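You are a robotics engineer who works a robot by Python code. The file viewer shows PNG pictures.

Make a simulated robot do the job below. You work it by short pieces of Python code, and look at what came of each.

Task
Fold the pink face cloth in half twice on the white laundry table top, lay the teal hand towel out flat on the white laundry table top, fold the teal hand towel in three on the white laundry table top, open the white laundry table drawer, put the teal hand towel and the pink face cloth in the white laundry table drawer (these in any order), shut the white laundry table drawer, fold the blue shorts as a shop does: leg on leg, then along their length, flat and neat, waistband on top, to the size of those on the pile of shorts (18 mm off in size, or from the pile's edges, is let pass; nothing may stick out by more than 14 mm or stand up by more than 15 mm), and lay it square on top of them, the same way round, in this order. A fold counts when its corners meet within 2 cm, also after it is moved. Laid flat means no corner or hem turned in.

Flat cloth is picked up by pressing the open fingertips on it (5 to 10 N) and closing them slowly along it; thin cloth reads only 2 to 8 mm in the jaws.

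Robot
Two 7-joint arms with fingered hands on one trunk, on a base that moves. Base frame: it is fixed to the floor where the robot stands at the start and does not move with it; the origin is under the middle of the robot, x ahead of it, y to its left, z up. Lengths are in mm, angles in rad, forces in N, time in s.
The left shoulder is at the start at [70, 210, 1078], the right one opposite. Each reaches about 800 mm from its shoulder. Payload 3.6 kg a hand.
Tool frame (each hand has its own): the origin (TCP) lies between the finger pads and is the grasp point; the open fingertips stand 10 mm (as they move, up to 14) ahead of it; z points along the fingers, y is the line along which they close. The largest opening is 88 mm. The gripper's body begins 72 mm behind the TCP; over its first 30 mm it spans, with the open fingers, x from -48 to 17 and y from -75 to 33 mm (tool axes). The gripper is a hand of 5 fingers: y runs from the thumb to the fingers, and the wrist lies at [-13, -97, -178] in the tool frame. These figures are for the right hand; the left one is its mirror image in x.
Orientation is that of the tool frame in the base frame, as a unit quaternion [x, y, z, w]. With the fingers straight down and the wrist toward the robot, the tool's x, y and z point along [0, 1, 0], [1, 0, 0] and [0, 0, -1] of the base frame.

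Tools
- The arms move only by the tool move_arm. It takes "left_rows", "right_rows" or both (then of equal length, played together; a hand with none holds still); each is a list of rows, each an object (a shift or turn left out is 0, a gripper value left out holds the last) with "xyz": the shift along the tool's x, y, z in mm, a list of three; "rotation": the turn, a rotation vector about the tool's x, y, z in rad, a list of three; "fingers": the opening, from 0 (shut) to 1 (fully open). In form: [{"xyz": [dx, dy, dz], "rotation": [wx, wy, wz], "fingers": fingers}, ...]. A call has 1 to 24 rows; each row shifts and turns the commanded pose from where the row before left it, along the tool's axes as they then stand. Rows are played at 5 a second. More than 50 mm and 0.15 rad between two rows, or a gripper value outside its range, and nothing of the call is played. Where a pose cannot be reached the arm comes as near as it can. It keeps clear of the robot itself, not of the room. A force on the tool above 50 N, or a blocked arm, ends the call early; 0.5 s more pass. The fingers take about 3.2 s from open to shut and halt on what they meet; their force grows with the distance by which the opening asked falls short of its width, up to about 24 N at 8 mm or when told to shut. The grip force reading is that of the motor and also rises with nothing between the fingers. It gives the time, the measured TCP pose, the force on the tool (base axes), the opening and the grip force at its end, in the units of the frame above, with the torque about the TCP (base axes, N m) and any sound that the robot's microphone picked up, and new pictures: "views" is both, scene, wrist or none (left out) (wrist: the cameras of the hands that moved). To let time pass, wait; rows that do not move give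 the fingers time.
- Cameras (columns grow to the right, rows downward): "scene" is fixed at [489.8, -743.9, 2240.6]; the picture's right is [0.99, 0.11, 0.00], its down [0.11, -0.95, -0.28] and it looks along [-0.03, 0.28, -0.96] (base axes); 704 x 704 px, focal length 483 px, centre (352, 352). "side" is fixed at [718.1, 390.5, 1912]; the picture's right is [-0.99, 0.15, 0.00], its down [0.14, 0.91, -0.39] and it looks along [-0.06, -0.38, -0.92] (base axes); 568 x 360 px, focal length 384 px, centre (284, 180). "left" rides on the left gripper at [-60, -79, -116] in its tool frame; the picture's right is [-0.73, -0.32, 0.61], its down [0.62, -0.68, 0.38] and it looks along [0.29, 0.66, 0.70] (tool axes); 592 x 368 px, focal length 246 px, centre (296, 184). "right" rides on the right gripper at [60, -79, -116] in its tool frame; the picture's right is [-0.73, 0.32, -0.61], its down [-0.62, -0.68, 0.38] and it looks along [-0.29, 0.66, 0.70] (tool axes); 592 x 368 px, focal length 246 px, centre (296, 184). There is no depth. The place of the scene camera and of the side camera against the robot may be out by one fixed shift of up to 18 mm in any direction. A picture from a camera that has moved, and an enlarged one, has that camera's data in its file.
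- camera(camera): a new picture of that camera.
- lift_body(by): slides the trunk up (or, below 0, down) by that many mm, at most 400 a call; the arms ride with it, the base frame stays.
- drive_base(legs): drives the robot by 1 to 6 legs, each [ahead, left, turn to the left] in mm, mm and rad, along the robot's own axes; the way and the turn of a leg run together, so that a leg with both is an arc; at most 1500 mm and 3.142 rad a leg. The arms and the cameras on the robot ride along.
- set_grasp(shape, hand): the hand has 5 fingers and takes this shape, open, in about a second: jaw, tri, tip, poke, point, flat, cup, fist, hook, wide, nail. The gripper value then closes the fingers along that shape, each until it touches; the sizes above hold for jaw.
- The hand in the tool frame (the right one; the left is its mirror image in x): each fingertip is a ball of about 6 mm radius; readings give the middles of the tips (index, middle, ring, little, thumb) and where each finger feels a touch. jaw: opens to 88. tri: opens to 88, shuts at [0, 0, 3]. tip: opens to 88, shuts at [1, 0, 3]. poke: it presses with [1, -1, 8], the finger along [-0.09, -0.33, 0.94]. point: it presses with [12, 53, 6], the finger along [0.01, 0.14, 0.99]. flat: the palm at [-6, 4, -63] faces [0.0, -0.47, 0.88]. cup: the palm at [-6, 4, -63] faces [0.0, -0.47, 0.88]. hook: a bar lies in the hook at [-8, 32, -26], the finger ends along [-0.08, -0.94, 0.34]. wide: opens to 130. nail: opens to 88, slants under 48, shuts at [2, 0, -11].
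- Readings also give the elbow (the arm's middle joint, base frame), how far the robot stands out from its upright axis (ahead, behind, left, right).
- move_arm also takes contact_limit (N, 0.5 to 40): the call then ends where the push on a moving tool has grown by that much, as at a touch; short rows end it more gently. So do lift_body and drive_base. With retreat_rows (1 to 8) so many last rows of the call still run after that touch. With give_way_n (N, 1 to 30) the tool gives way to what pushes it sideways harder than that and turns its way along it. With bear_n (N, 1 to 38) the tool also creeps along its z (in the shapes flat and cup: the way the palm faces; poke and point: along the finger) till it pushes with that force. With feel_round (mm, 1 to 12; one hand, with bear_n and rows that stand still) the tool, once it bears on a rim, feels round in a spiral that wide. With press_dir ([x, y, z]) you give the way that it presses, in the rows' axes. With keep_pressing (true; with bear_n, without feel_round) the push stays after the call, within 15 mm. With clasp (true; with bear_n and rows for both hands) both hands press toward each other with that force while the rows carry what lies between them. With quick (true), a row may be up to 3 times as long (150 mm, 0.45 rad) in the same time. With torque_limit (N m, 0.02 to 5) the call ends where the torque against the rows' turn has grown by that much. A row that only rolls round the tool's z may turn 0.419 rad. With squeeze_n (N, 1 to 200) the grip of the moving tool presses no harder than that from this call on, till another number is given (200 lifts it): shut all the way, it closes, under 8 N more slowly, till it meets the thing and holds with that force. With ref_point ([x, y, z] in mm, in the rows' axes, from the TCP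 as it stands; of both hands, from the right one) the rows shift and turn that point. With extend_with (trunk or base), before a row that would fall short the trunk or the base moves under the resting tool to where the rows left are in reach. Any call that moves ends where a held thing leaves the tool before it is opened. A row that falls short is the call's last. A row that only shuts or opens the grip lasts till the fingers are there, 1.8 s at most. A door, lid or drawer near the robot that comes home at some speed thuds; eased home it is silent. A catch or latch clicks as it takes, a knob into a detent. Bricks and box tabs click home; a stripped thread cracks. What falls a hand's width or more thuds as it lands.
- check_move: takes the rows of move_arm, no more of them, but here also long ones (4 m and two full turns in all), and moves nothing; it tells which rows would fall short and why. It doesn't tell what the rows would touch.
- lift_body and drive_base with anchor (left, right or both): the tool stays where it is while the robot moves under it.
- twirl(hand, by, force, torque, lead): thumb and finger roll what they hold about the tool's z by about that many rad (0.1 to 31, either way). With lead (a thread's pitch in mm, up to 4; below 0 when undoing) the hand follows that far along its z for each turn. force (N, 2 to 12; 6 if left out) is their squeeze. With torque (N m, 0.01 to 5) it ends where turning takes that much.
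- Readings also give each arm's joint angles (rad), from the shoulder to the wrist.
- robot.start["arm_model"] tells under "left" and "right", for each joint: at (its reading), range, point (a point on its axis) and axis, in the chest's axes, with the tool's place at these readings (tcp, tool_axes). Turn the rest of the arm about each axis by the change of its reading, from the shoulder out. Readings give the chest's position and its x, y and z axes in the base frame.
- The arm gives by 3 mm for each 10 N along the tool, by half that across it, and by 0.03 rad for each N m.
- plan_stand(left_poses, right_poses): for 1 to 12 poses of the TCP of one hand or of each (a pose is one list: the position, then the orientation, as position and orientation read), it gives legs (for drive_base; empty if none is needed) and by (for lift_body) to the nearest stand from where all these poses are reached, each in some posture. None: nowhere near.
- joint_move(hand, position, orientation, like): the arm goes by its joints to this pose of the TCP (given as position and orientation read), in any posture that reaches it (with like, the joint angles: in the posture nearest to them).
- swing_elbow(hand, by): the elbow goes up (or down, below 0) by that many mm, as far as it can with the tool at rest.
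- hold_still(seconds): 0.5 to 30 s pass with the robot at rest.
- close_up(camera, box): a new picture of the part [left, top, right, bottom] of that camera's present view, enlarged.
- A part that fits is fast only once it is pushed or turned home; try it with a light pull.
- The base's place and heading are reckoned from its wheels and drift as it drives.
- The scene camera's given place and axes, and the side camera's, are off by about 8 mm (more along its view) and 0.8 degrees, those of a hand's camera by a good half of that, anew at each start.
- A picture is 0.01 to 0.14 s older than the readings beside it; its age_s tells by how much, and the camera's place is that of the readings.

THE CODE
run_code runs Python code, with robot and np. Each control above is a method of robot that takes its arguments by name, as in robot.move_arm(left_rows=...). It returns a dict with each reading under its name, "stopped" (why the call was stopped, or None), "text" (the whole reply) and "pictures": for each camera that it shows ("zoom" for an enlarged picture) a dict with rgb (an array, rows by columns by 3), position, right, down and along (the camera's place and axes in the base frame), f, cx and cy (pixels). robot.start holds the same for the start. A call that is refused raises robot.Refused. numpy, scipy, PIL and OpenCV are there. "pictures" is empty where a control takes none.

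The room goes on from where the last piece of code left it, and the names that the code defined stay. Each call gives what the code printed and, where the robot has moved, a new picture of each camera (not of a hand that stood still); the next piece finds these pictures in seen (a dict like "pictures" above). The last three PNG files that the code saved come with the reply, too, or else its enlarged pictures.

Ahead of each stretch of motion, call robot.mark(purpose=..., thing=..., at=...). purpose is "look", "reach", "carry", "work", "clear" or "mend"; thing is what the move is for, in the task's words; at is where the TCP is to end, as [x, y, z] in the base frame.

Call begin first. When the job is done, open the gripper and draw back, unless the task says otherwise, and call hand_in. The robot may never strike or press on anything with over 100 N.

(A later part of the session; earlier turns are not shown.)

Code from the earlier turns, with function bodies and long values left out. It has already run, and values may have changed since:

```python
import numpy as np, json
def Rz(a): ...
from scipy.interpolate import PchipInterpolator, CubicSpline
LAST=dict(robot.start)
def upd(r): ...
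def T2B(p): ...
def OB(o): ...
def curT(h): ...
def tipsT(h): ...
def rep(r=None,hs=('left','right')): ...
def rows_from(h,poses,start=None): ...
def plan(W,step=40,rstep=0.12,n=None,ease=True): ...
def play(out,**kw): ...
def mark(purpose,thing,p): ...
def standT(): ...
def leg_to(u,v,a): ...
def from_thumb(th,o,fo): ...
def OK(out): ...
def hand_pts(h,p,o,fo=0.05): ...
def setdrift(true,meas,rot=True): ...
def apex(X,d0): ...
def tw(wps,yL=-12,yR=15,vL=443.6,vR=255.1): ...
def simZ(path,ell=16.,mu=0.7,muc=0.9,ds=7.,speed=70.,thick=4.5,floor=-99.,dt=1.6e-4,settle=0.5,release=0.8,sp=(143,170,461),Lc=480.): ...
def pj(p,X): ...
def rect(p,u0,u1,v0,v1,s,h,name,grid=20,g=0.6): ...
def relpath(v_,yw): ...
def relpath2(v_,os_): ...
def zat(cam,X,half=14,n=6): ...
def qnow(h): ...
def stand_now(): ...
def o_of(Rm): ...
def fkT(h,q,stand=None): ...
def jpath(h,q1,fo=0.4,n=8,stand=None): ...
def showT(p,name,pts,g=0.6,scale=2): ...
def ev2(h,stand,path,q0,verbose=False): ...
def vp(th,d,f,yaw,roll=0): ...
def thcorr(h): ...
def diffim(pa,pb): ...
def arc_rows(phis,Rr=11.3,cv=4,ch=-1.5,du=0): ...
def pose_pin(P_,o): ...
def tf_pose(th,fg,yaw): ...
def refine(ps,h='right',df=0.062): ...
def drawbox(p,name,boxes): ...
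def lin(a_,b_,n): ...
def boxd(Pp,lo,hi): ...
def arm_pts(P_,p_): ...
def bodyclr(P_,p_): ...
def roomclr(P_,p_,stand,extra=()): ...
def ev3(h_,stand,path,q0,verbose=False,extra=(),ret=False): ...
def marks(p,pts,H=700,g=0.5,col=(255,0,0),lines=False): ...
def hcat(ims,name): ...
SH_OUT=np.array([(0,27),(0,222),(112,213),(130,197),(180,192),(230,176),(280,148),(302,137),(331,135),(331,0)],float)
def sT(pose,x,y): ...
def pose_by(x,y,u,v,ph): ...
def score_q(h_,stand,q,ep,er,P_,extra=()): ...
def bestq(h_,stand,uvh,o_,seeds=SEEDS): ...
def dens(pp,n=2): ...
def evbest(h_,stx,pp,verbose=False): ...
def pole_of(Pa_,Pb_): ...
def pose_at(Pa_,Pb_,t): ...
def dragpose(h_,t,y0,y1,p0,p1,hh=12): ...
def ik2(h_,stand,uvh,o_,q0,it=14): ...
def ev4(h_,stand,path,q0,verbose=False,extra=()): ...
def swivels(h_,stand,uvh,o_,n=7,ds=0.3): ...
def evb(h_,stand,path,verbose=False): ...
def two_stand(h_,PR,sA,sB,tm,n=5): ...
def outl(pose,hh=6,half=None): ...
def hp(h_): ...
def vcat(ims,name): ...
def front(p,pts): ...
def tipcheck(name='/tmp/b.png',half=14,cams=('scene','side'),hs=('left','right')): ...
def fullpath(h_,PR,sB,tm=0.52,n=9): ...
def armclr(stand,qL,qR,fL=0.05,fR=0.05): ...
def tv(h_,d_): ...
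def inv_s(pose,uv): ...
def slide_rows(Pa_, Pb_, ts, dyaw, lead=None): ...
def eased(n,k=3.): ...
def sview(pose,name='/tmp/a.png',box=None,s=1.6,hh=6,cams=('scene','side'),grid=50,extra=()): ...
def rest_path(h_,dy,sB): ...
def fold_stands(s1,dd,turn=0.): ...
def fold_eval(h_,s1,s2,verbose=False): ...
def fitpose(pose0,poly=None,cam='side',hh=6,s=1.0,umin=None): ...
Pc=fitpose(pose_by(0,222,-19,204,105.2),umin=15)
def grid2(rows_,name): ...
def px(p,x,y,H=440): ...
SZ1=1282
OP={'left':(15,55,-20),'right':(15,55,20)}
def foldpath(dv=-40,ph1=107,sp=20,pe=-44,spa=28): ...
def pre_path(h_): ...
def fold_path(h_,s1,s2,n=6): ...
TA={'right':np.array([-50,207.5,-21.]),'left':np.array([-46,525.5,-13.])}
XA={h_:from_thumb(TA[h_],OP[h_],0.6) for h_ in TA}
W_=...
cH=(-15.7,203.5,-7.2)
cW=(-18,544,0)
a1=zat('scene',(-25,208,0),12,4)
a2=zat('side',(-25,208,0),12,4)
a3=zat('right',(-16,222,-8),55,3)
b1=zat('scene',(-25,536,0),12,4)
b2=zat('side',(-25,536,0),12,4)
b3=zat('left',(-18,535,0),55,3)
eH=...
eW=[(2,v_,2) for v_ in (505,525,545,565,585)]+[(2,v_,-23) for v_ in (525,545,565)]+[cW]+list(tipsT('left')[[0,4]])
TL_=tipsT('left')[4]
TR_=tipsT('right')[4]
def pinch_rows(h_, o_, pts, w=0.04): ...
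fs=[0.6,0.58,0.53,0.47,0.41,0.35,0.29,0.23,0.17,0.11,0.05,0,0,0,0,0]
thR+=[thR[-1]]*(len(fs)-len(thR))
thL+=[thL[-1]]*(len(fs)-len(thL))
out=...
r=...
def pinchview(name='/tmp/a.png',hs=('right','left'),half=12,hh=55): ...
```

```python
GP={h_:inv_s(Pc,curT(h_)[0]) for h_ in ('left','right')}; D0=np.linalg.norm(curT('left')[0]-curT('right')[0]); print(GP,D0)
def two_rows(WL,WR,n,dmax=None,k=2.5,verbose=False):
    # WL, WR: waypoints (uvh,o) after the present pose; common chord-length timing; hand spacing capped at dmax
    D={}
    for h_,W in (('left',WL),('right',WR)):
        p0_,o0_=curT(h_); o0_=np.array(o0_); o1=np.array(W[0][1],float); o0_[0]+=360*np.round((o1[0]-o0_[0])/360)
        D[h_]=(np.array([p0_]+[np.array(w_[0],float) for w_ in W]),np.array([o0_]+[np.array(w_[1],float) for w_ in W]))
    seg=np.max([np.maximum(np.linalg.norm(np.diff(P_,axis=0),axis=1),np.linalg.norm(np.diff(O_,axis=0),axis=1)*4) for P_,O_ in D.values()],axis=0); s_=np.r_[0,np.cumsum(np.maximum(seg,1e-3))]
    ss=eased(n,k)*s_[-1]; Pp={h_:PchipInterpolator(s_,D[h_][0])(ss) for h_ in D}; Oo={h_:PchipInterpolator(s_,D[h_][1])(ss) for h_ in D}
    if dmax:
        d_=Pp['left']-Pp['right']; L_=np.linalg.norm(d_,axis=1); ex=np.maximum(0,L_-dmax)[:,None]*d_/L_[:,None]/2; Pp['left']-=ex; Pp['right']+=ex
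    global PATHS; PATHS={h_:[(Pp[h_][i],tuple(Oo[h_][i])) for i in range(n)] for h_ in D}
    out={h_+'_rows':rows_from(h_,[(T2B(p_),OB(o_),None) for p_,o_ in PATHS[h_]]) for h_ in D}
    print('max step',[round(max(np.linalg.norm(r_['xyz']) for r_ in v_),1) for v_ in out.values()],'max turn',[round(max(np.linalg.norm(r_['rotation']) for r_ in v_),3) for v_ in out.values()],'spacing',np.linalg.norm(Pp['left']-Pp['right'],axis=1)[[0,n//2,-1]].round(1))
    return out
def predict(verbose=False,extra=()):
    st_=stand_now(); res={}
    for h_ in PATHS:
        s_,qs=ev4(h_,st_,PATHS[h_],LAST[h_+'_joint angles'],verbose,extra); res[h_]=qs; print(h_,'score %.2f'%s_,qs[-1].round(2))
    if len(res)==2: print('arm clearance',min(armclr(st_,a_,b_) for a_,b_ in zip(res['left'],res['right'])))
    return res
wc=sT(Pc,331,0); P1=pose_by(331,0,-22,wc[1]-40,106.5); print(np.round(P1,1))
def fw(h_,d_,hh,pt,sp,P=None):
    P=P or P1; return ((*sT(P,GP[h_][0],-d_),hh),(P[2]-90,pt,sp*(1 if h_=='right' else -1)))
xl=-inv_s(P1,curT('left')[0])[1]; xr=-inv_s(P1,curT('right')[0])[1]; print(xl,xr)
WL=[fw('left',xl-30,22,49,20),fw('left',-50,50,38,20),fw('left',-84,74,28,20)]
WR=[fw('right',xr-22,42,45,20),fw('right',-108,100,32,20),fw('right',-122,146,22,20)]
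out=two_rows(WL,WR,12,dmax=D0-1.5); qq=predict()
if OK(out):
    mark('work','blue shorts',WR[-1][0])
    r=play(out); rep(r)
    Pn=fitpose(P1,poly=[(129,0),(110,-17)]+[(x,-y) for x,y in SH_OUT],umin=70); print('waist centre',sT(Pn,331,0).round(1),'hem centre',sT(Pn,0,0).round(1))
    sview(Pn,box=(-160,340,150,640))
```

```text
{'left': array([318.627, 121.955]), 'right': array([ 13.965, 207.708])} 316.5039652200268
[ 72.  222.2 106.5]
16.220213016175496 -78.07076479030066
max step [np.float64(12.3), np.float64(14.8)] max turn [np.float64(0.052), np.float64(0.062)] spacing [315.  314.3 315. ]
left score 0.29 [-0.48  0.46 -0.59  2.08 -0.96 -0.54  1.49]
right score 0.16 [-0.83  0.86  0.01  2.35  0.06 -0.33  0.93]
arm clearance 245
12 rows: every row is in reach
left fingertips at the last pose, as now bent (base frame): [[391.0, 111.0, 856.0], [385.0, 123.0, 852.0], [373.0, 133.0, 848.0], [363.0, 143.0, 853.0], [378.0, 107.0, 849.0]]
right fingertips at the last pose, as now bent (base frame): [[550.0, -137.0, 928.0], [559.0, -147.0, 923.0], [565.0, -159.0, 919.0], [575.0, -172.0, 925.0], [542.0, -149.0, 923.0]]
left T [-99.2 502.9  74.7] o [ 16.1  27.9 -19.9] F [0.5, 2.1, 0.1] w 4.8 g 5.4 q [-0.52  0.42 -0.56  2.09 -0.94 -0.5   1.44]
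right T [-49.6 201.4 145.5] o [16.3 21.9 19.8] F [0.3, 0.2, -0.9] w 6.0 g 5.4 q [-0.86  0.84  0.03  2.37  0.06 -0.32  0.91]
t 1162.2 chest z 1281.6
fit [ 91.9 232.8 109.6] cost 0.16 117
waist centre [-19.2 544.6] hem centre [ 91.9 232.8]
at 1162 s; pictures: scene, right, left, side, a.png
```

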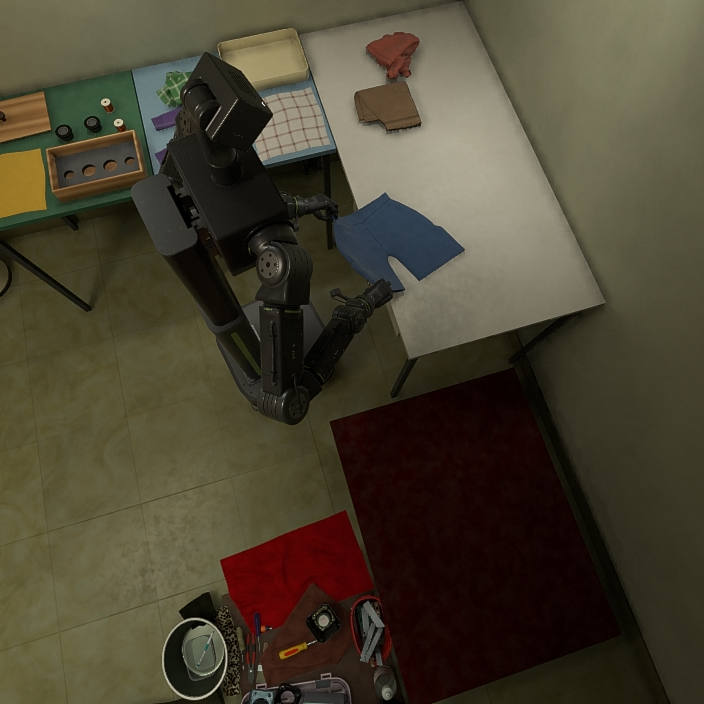

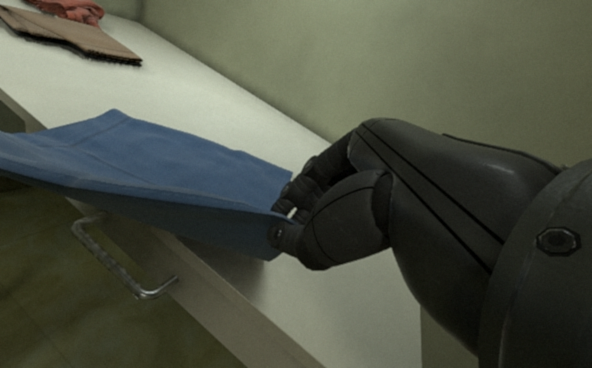

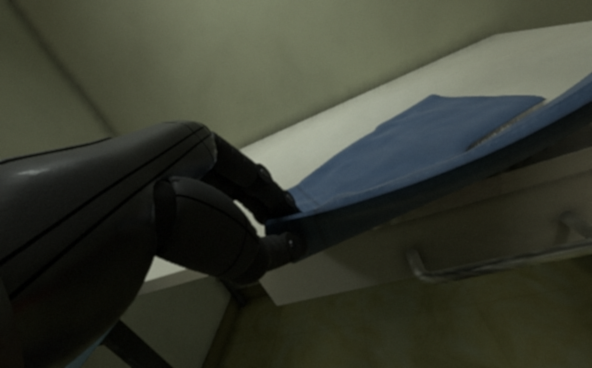

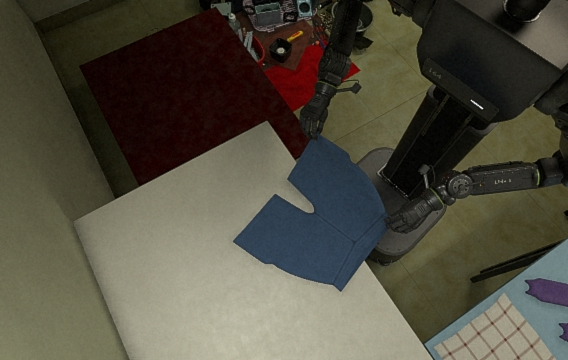

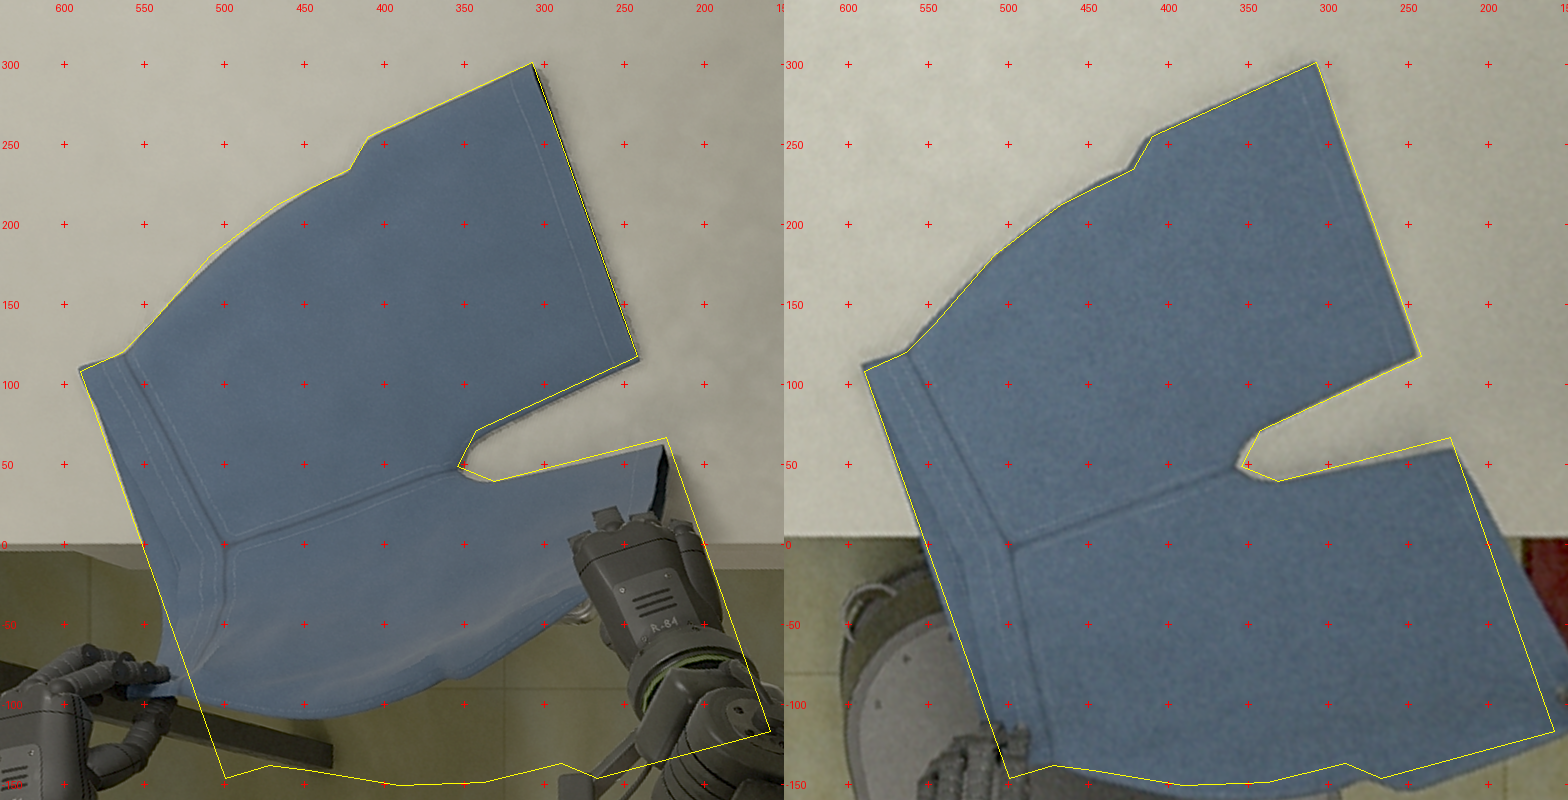

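```python
P1=Pn
for h_ in ('left','right'): print(h_,inv_s(P1,curT(h_)[0]).round(1))
A_L=fw('left',-55,108,-3,26); A_R=fw('right',-72,184,-5,26); A_L=(A_L[0],(15.7,-3,-26)); A_R=(A_R[0],(15.7,-5,26))
B_L=fw('left',48,108,0,0)[0]; B_R=fw('right',72,184,0,0)[0]
def rigid2(a1,a2,b1,b2):
    a1,a2,b1,b2=[np.array(x[:2],float) for x in (a1,a2,b1,b2)]; th=np.arctan2(*(b2-b1)[::-1])-np.arctan2(*(a2-a1)[::-1]); th=(th+np.pi)%(2*np.pi)-np.pi
    Rr=Rz(th)[:2,:2]; return th,(b1+b2)/2-Rr@(a1+a2)/2
th,tt=rigid2(A_L[0],A_R[0],B_L,B_R); st=stand_now(); s2=(*(Rz(th)[:2,:2]@np.array(st[:2])+tt),st[2]+th,st[3]); print(np.degrees(th),np.round(s2,2))
out=two_rows([fw('left',-72,92,13,23),A_L],[fw('right',-105,165,9,23),A_R],7,dmax=D0-1.5,k=2); qq=predict()
for h_,Bp,y_ in (('left',B_L,122),('right',B_R,208)):
    sg=1 if h_=='right' else -1
    mid=fw(h_,95 if h_=='left' else 150,60 if h_=='left' else 100,-36,23)
    ev4(h_,s2,dens([(Bp,(15.7+np.degrees(th),-4,sg*26)),mid,fw(h_,y_,24,-44,20)],3),qq[h_][-1],True)
```

```text
left [318.6  89.4]
right [ 18.  143.8]
7.698001003204156 [-293.15  338.23    0.34 1281.6 ]
max step [np.float64(8.6), np.float64(15.5)] max turn [np.float64(0.096), np.float64(0.086)] spacing [313.9 315.  314.5]
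left score 0.28 [-0.05  0.66 -0.64  2.22  0.21 -1.05  1.14]
right score 0.16 [ 0.03  1.2  -0.44  2.24  0.92 -0.81  0.93]
arm clearance 249
l [ 30. 549. 108.] [ 23.  -4. -26.] s 0.30 err 0 body 123 room 193 [-0.04  0.66 -0.64  2.21  0.24 -1.06  1.14] el [  81.  384. -253.]
l [ 45. 554.  92.] [ 22. -15. -25.] s 0.24 err 0 body 120 room 181 [ 0.13  0.64 -0.68  2.07  0.49 -1.17  1.08] el [ 123.  378. -252.]
l [ 60. 560.  76.] [ 21. -25. -24.] s 0.18 err 0 body 117 room 169 [ 0.33  0.63 -0.79  1.88  0.72 -1.23  1.05] el [ 170.  374. -239.]
l [ 74. 565.  60.] [ 20. -36. -23.] s 0.16 err 0 body 114 room 153 [ 0.54  0.6  -0.97  1.63  0.97 -1.25  1.  ] el [ 220.  364. -219.]
l [ 83. 568.  48.] [ 20. -39. -22.] s 0.20 err 0 body 113 room 141 [ 0.64  0.58 -1.07  1.52  1.06 -1.22  0.98] el [ 240.  357. -208.]
l [ 91. 571.  36.] [ 20. -41. -21.] s 0.21 err 0 body 110 room 129 [ 0.7   0.54 -1.15  1.39  1.13 -1.2   0.93] el [ 256.  345. -202.]
l [100. 574.  24.] [ 20. -44. -20.] s 0.22 err 0 body 104 room 116 [ 0.76  0.49 -1.21  1.25  1.2  -1.19  0.86] el [ 271.  329. -198.]
r [155. 270. 184.] [23. -4. 26.] s 0.27 err 0 body 183 room 263 [ 0.01  1.21 -0.44  2.24  0.9  -0.79  0.93] el [  96. -494. -119.]
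r [180. 279. 156.] [ 22. -15.  25.] s 0.38 err 0 body 169 room 244 [ 0.26  1.04 -0.57  2.04  1.04 -1.03  0.82] el [ 134. -468. -156.]
r [204. 288. 128.] [ 21. -25.  24.] s 0.23 err 0 body 155 room 221 [ 0.46  0.91 -0.71  1.78  1.13 -1.19  0.76] el [ 178. -441. -172.]
r [229. 296. 100.] [ 20. -36.  23.] s 0.16 err 0 body 143 room 193 [ 0.7   0.79 -0.94  1.46  1.27 -1.25  0.69] el [ 230. -413. -166.]
r [247. 303.  75.] [ 20. -39.  22.] s 0.19 err 0 body 134 room 168 [ 0.8   0.71 -1.07  1.24  1.34 -1.22  0.6 ] el [ 257. -390. -164.]
r [265. 309.  49.] [ 20. -41.  21.] s 0.20 err 0 body 121 room 142 [ 0.88  0.58 -1.15  0.96  1.4  -1.21  0.47] el [ 284. -356. -164.]
r [283. 316.  24.] [ 20. -44.  20.] s 0.08 err 0 body 99 room 116 [ 0.96  0.35 -1.19  0.48  1.47 -1.21  0.22] el [ 318. -290. -161.]
at 1162 s; pictures: none, as the robot has not moved
```

```python
A_L=(fw('left',-59,106,0,0)[0],(15.2,-3,-26)); A_R=(fw('right',-82,184,0,0)[0],(15.2,-5,26))
B_L=fw('left',52,106,0,0)[0]; B_R=fw('right',76,184,0,0)[0]
out=two_rows([fw('left',-74,91,13,23),A_L],[fw('right',-112,165,9,23),A_R],7,dmax=D0-1.5,k=2); qq=predict()
if OK(out):
    mark('work','blue shorts',B_R)
    r=play(out); rep(r)
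    Pn=fitpose(P1,poly=[(129,0),(110,-17)]+[(x,-y) for x,y in SH_OUT],umin=100); print('waist centre',sT(Pn,331,0).round(1),'hem centre',sT(Pn,0,0).round(1))
    sview(Pn,box=(-160,340,150,640))
```

```text
max step [np.float64(7.9), np.float64(13.3)] max turn [np.float64(0.097), np.float64(0.087)] spacing [314.2 315.  315. ]
left score 0.28 [-0.06  0.67 -0.64  2.22  0.21 -1.04  1.14]
right score 0.16 [-0.03  1.23 -0.4   2.27  0.89 -0.8   0.96]
arm clearance 249
7 rows: every row is in reach
left fingertips at the last pose, as now bent (base frame): [[413.0, 131.0, 885.0], [407.0, 142.0, 879.0], [393.0, 149.0, 875.0], [385.0, 163.0, 879.0], [399.0, 126.0, 884.0]]
right fingertips at the last pose, as now bent (base frame): [[598.0, -98.0, 963.0], [605.0, -109.0, 957.0], [610.0, -122.0, 953.0], [621.0, -134.0, 957.0], [591.0, -111.0, 963.0]]
left T [-69.8 513.5 105.1] o [ 15.4  -3.  -25.9] F [-0.1, 1.4, 0.0] w 4.8 g 5.7 q [-0.09  0.65 -0.63  2.23  0.19 -1.04  1.12]
right T [ 10.6 218.3 183.5] o [15.4 -5.1 26.1] F [-0.9, -0.1, -1.0] w 5.7 g 5.3 q [-0.08  1.26 -0.38  2.28  0.89 -0.77  0.97]
t 1164.8 chest z 1282.2
fit [ 89.4 234.7 109.4] cost 0.18 81
waist centre [-20.4 546.9] hem centre [ 89.4 234.7]
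at 1165 s; pictures: scene, right, left, side, a.png
```

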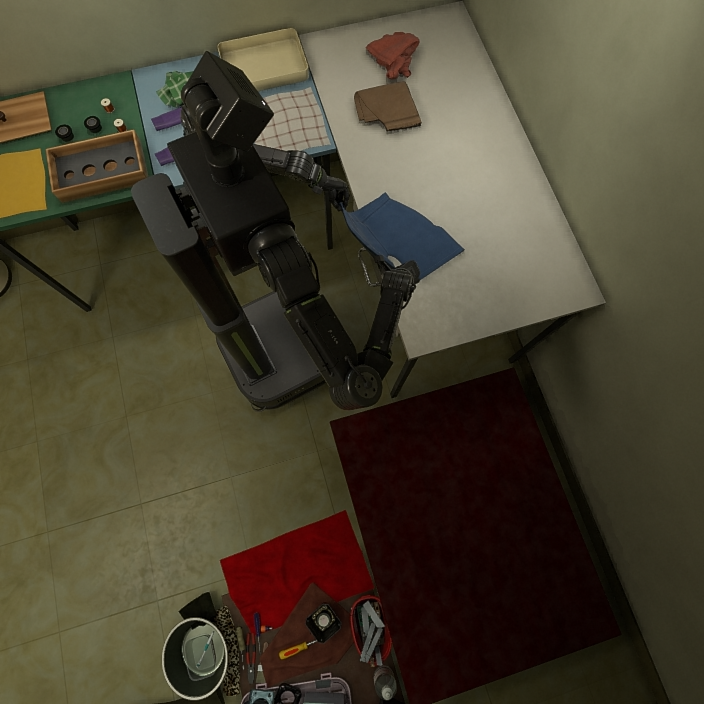

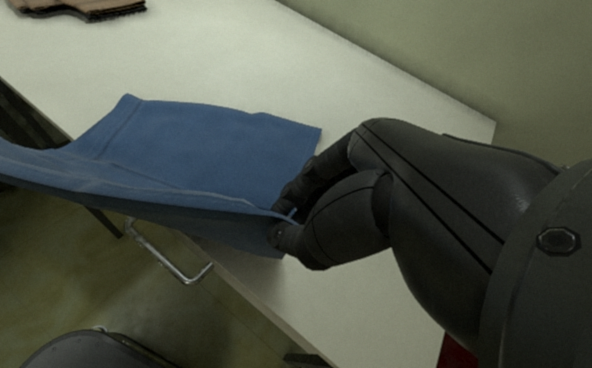

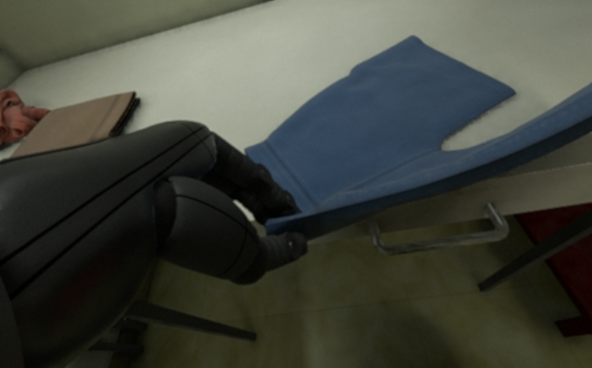

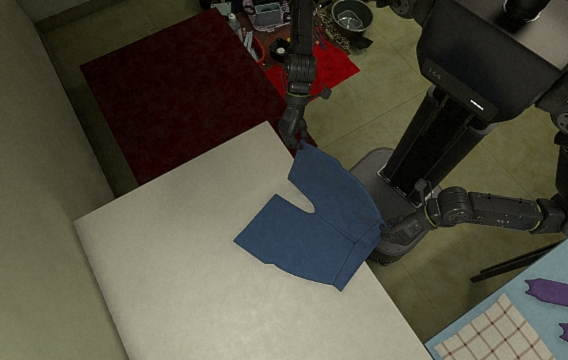

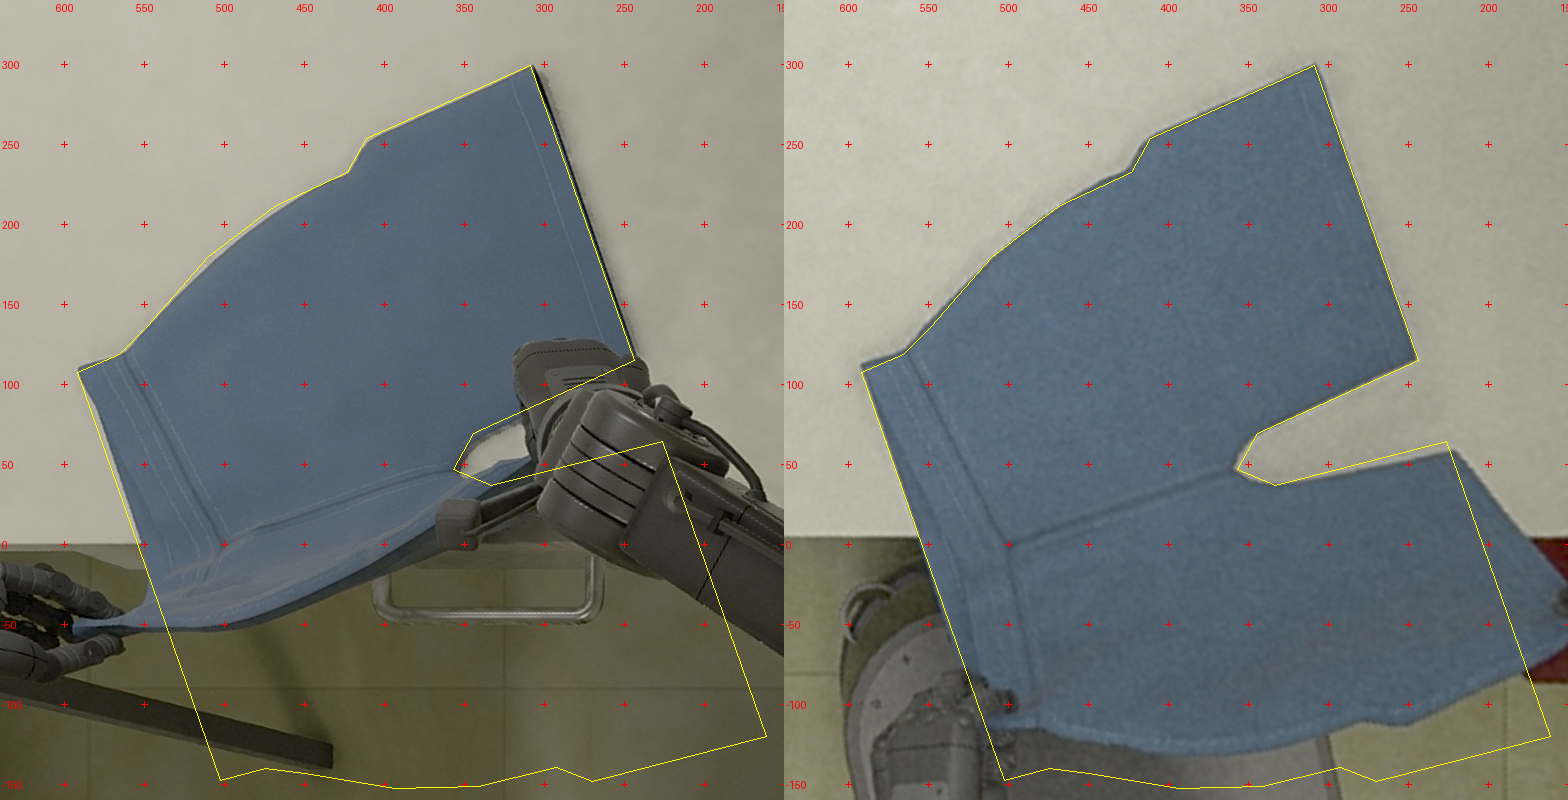

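```python
P1=Pn; B_L=fw('left',52,106,0,0)[0]; B_R=fw('right',76,184,0,0)[0]
th,tt=rigid2(curT('left')[0],curT('right')[0],B_L,B_R); st=stand_now(); s2=(*(Rz(th)[:2,:2]@np.array(st[:2])+tt),st[2]+th); lg=leg_to(*s2); print(np.round(s2,2),lg)
r=upd(robot.drive_base(legs=[lg])); rep(r); print(standT())
for h_ in ('left','right'): print(h_,inv_s(P1,curT(h_)[0]).round(1))
sview(P1,box=(-100,340,150,640))
```

```text
[-284.49  338.19    0.36] [123.0, -47.0, 0.1507]
left T [ 31.1 553.3 105.8] o [ 24.2  -3.  -25.9] F [0.1, 1.6, -0.4] w 4.8 g 5.8 q [-0.09  0.65 -0.63  2.23  0.19 -1.05  1.12]
right T [156.  274.3 184.3] o [24.3 -5.1 26.1] F [0.0, -0.4, -0.6] w 5.7 g 5.9 q [-0.08  1.26 -0.38  2.28  0.89 -0.77  0.98]
t 1166.9 chest z 1282.2
[-282.868  338.438    0.359]
left [319.9 -50.7]
right [ 15.2 -76. ]
at 1167 s; pictures: scene, right, left, side, a.png
```

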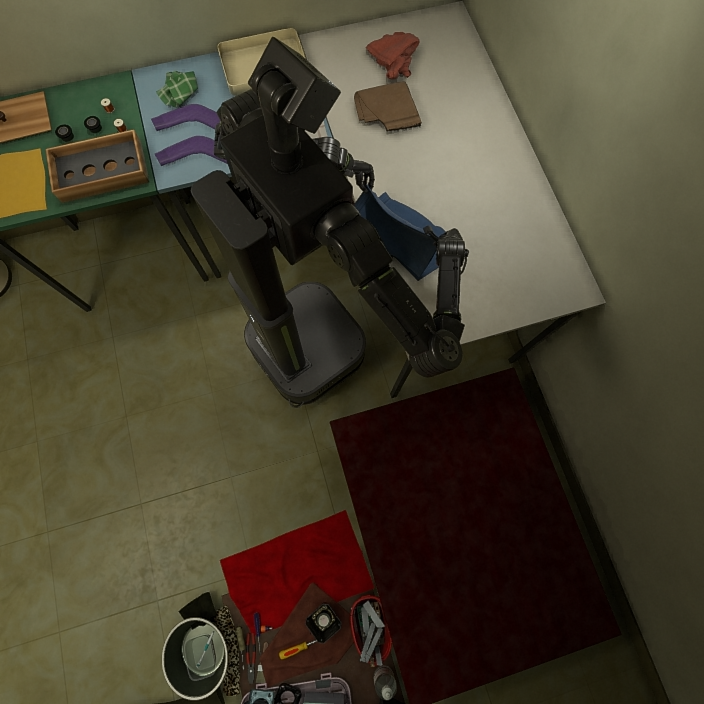

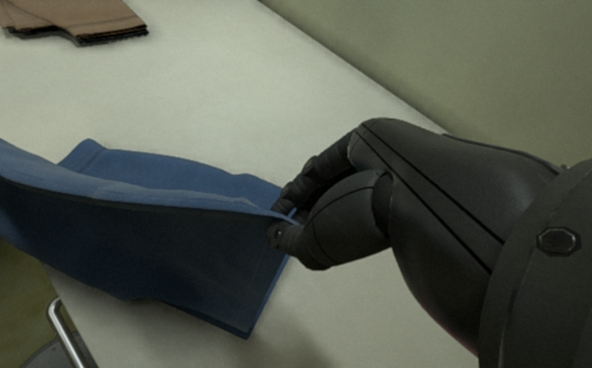

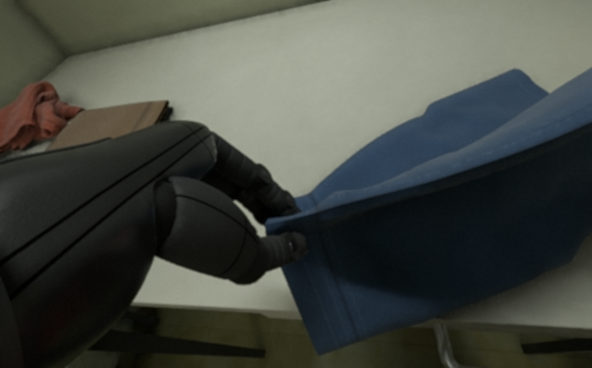

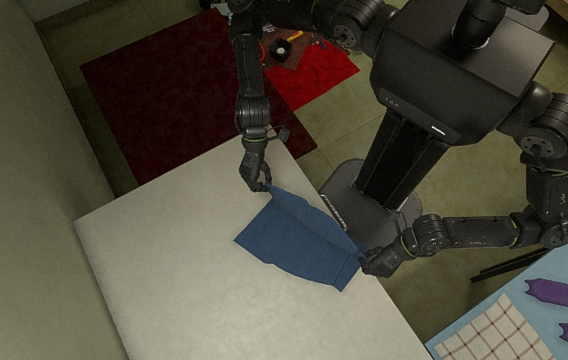

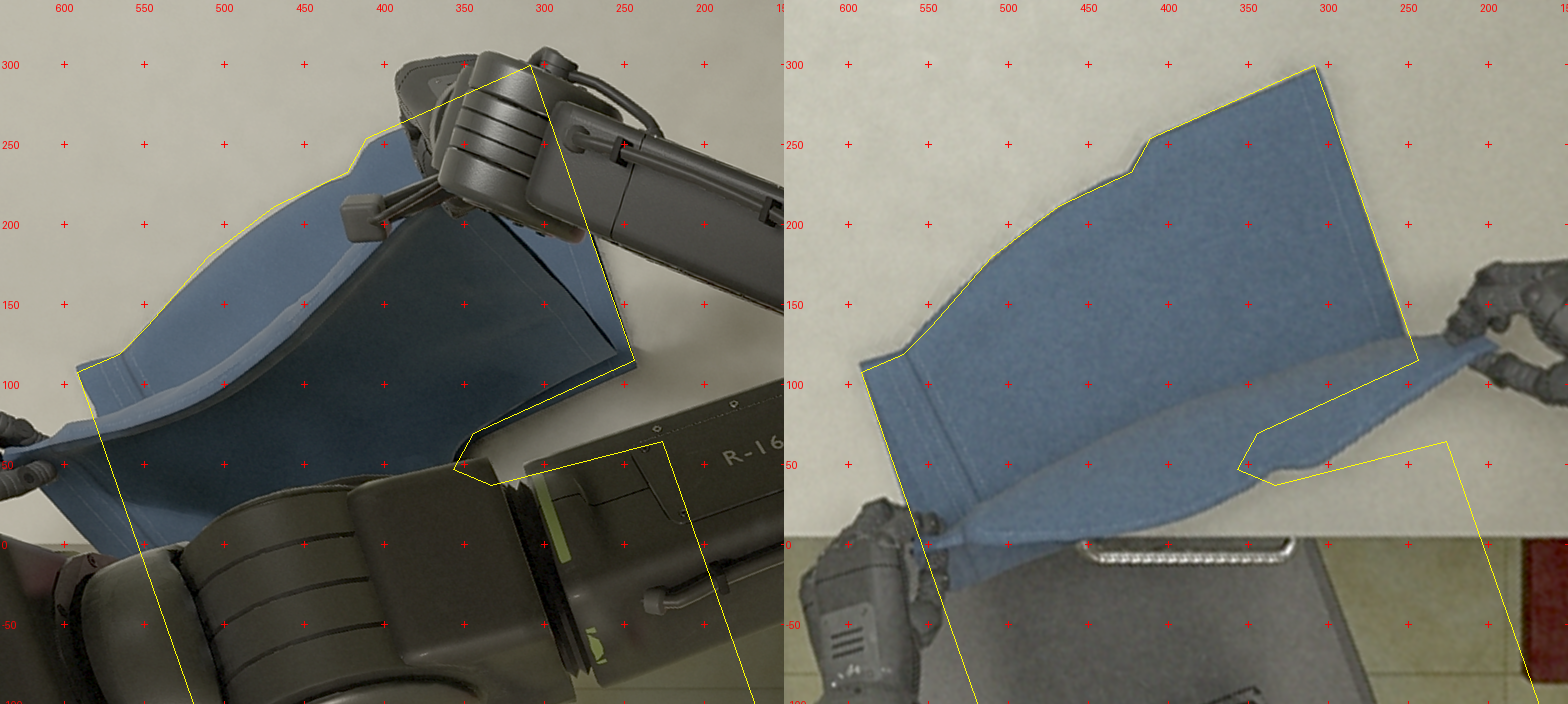

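```python
def tipviews(name='/tmp/a.png',hs=('right','left'),cams=('scene','side'),half=10):
    global ZV; ZV={}; rows_=[]
    for h_ in hs:
        T_=np.array(tipsT(h_)); r_=[]
        for cm in cams:
            p=zat(cm,T_[[0,4]].mean(0),half,3); ZV[h_,cm]=p; r_.append(marks(p,list(T_[[0,1,4]]),H=500))
            print(h_,cm,[np.round(np.array(pj(p,X))*500/p['rgb'].shape[0]).tolist() for X in T_[[0,1,4]]],'w',r_[-1].width)
        rows_.append(r_)
    grid2(rows_,name)
tipviews()
```

```text
right scene [[260.0, 231.0], [281.0, 280.0], [233.0, 275.0]] w 500
right side [[384.0, 310.0], [316.0, 261.0], [422.0, 194.0]] w 788
left scene [[281.0, 240.0], [256.0, 216.0], [229.0, 251.0]] w 500
left side [[350.0, 294.0], [427.0, 378.0], [456.0, 224.0]] w 788
at 1167 s; pictures: a.png
```

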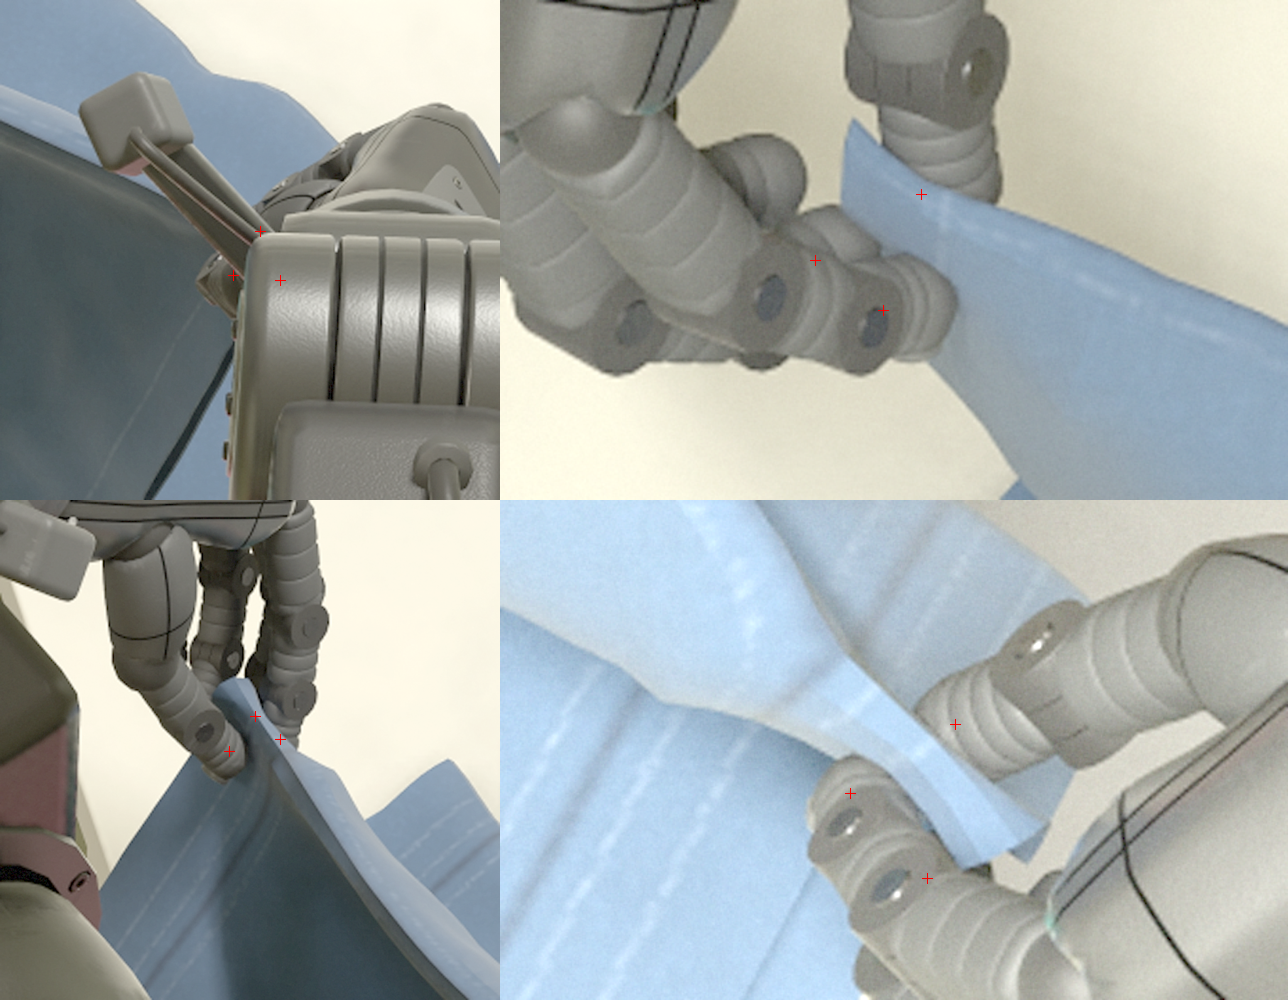

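```python
WL=[fw('left',80,80,-20,24),fw('left',104,52,-36,22),fw('left',116,33,-44,20)]
WR=[fw('right',124,126,-20,24),fw('right',174,68,-36,22),fw('right',201,35,-44,20)]
out=two_rows(WL,WR,14,dmax=D0-1.0,k=3); qq=predict()
def lowest(h_,p_,o_,fo=0.05):
    P_,R_=hand_pts(h_,p_,o_,fo); i=np.argmin(P_[:,2]-R_); return round(float(P_[i,2]-R_[i]),1),int(i//6)
print(lowest('left',*WL[-1]),lowest('right',*WR[-1]))
if OK(out):
    mark('work','blue shorts',WR[-1][0])
    r=play(out); rep(r)
    sview(P1,box=(-60,340,190,640),s=2.0)
    pinchview('/tmp/b.png',half=14,hh=80)
```

```text
max step [np.float64(8.5), np.float64(16.2)] max turn [np.float64(0.07), np.float64(0.061)] spacing [315.1 311.4 315.5]
left score 0.21 [ 0.78  0.53 -1.27  1.35  1.22 -1.18  0.91]
right score 0.20 [ 0.9   0.53 -1.22  0.84  1.46 -1.21  0.43]
arm clearance 249
(13.6, 4) (15.6, 4)
14 rows: every row is in reach
left fingertips at the last pose, as now bent (base frame): [[540.0, 249.0, 809.0], [530.0, 258.0, 804.0], [516.0, 264.0, 807.0], [509.0, 279.0, 809.0], [529.0, 246.0, 818.0]]
right fingertips at the last pose, as now bent (base frame): [[802.0, 91.0, 808.0], [807.0, 78.0, 806.0], [813.0, 65.0, 806.0], [828.0, 56.0, 809.0], [798.0, 80.0, 818.0]]
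left T [ 94.4 573.9  32.5] o [ 19.4 -44.  -19.7] F [0.1, 2.0, 0.2] w 4.8 g 6.1 q [ 0.62  0.47 -1.    1.38  1.04 -1.33  0.87]
right T [274.7 315.1  35. ] o [ 19.3 -44.   20.1] F [-1.4, -0.5, -2.0] w 5.7 g 5.5 q [ 0.82  0.54 -1.03  0.91  1.31 -1.28  0.44]
t 1170.4 chest z 1282.0
at 1171 s; pictures: scene, right, left, side, a.png, b.png
```

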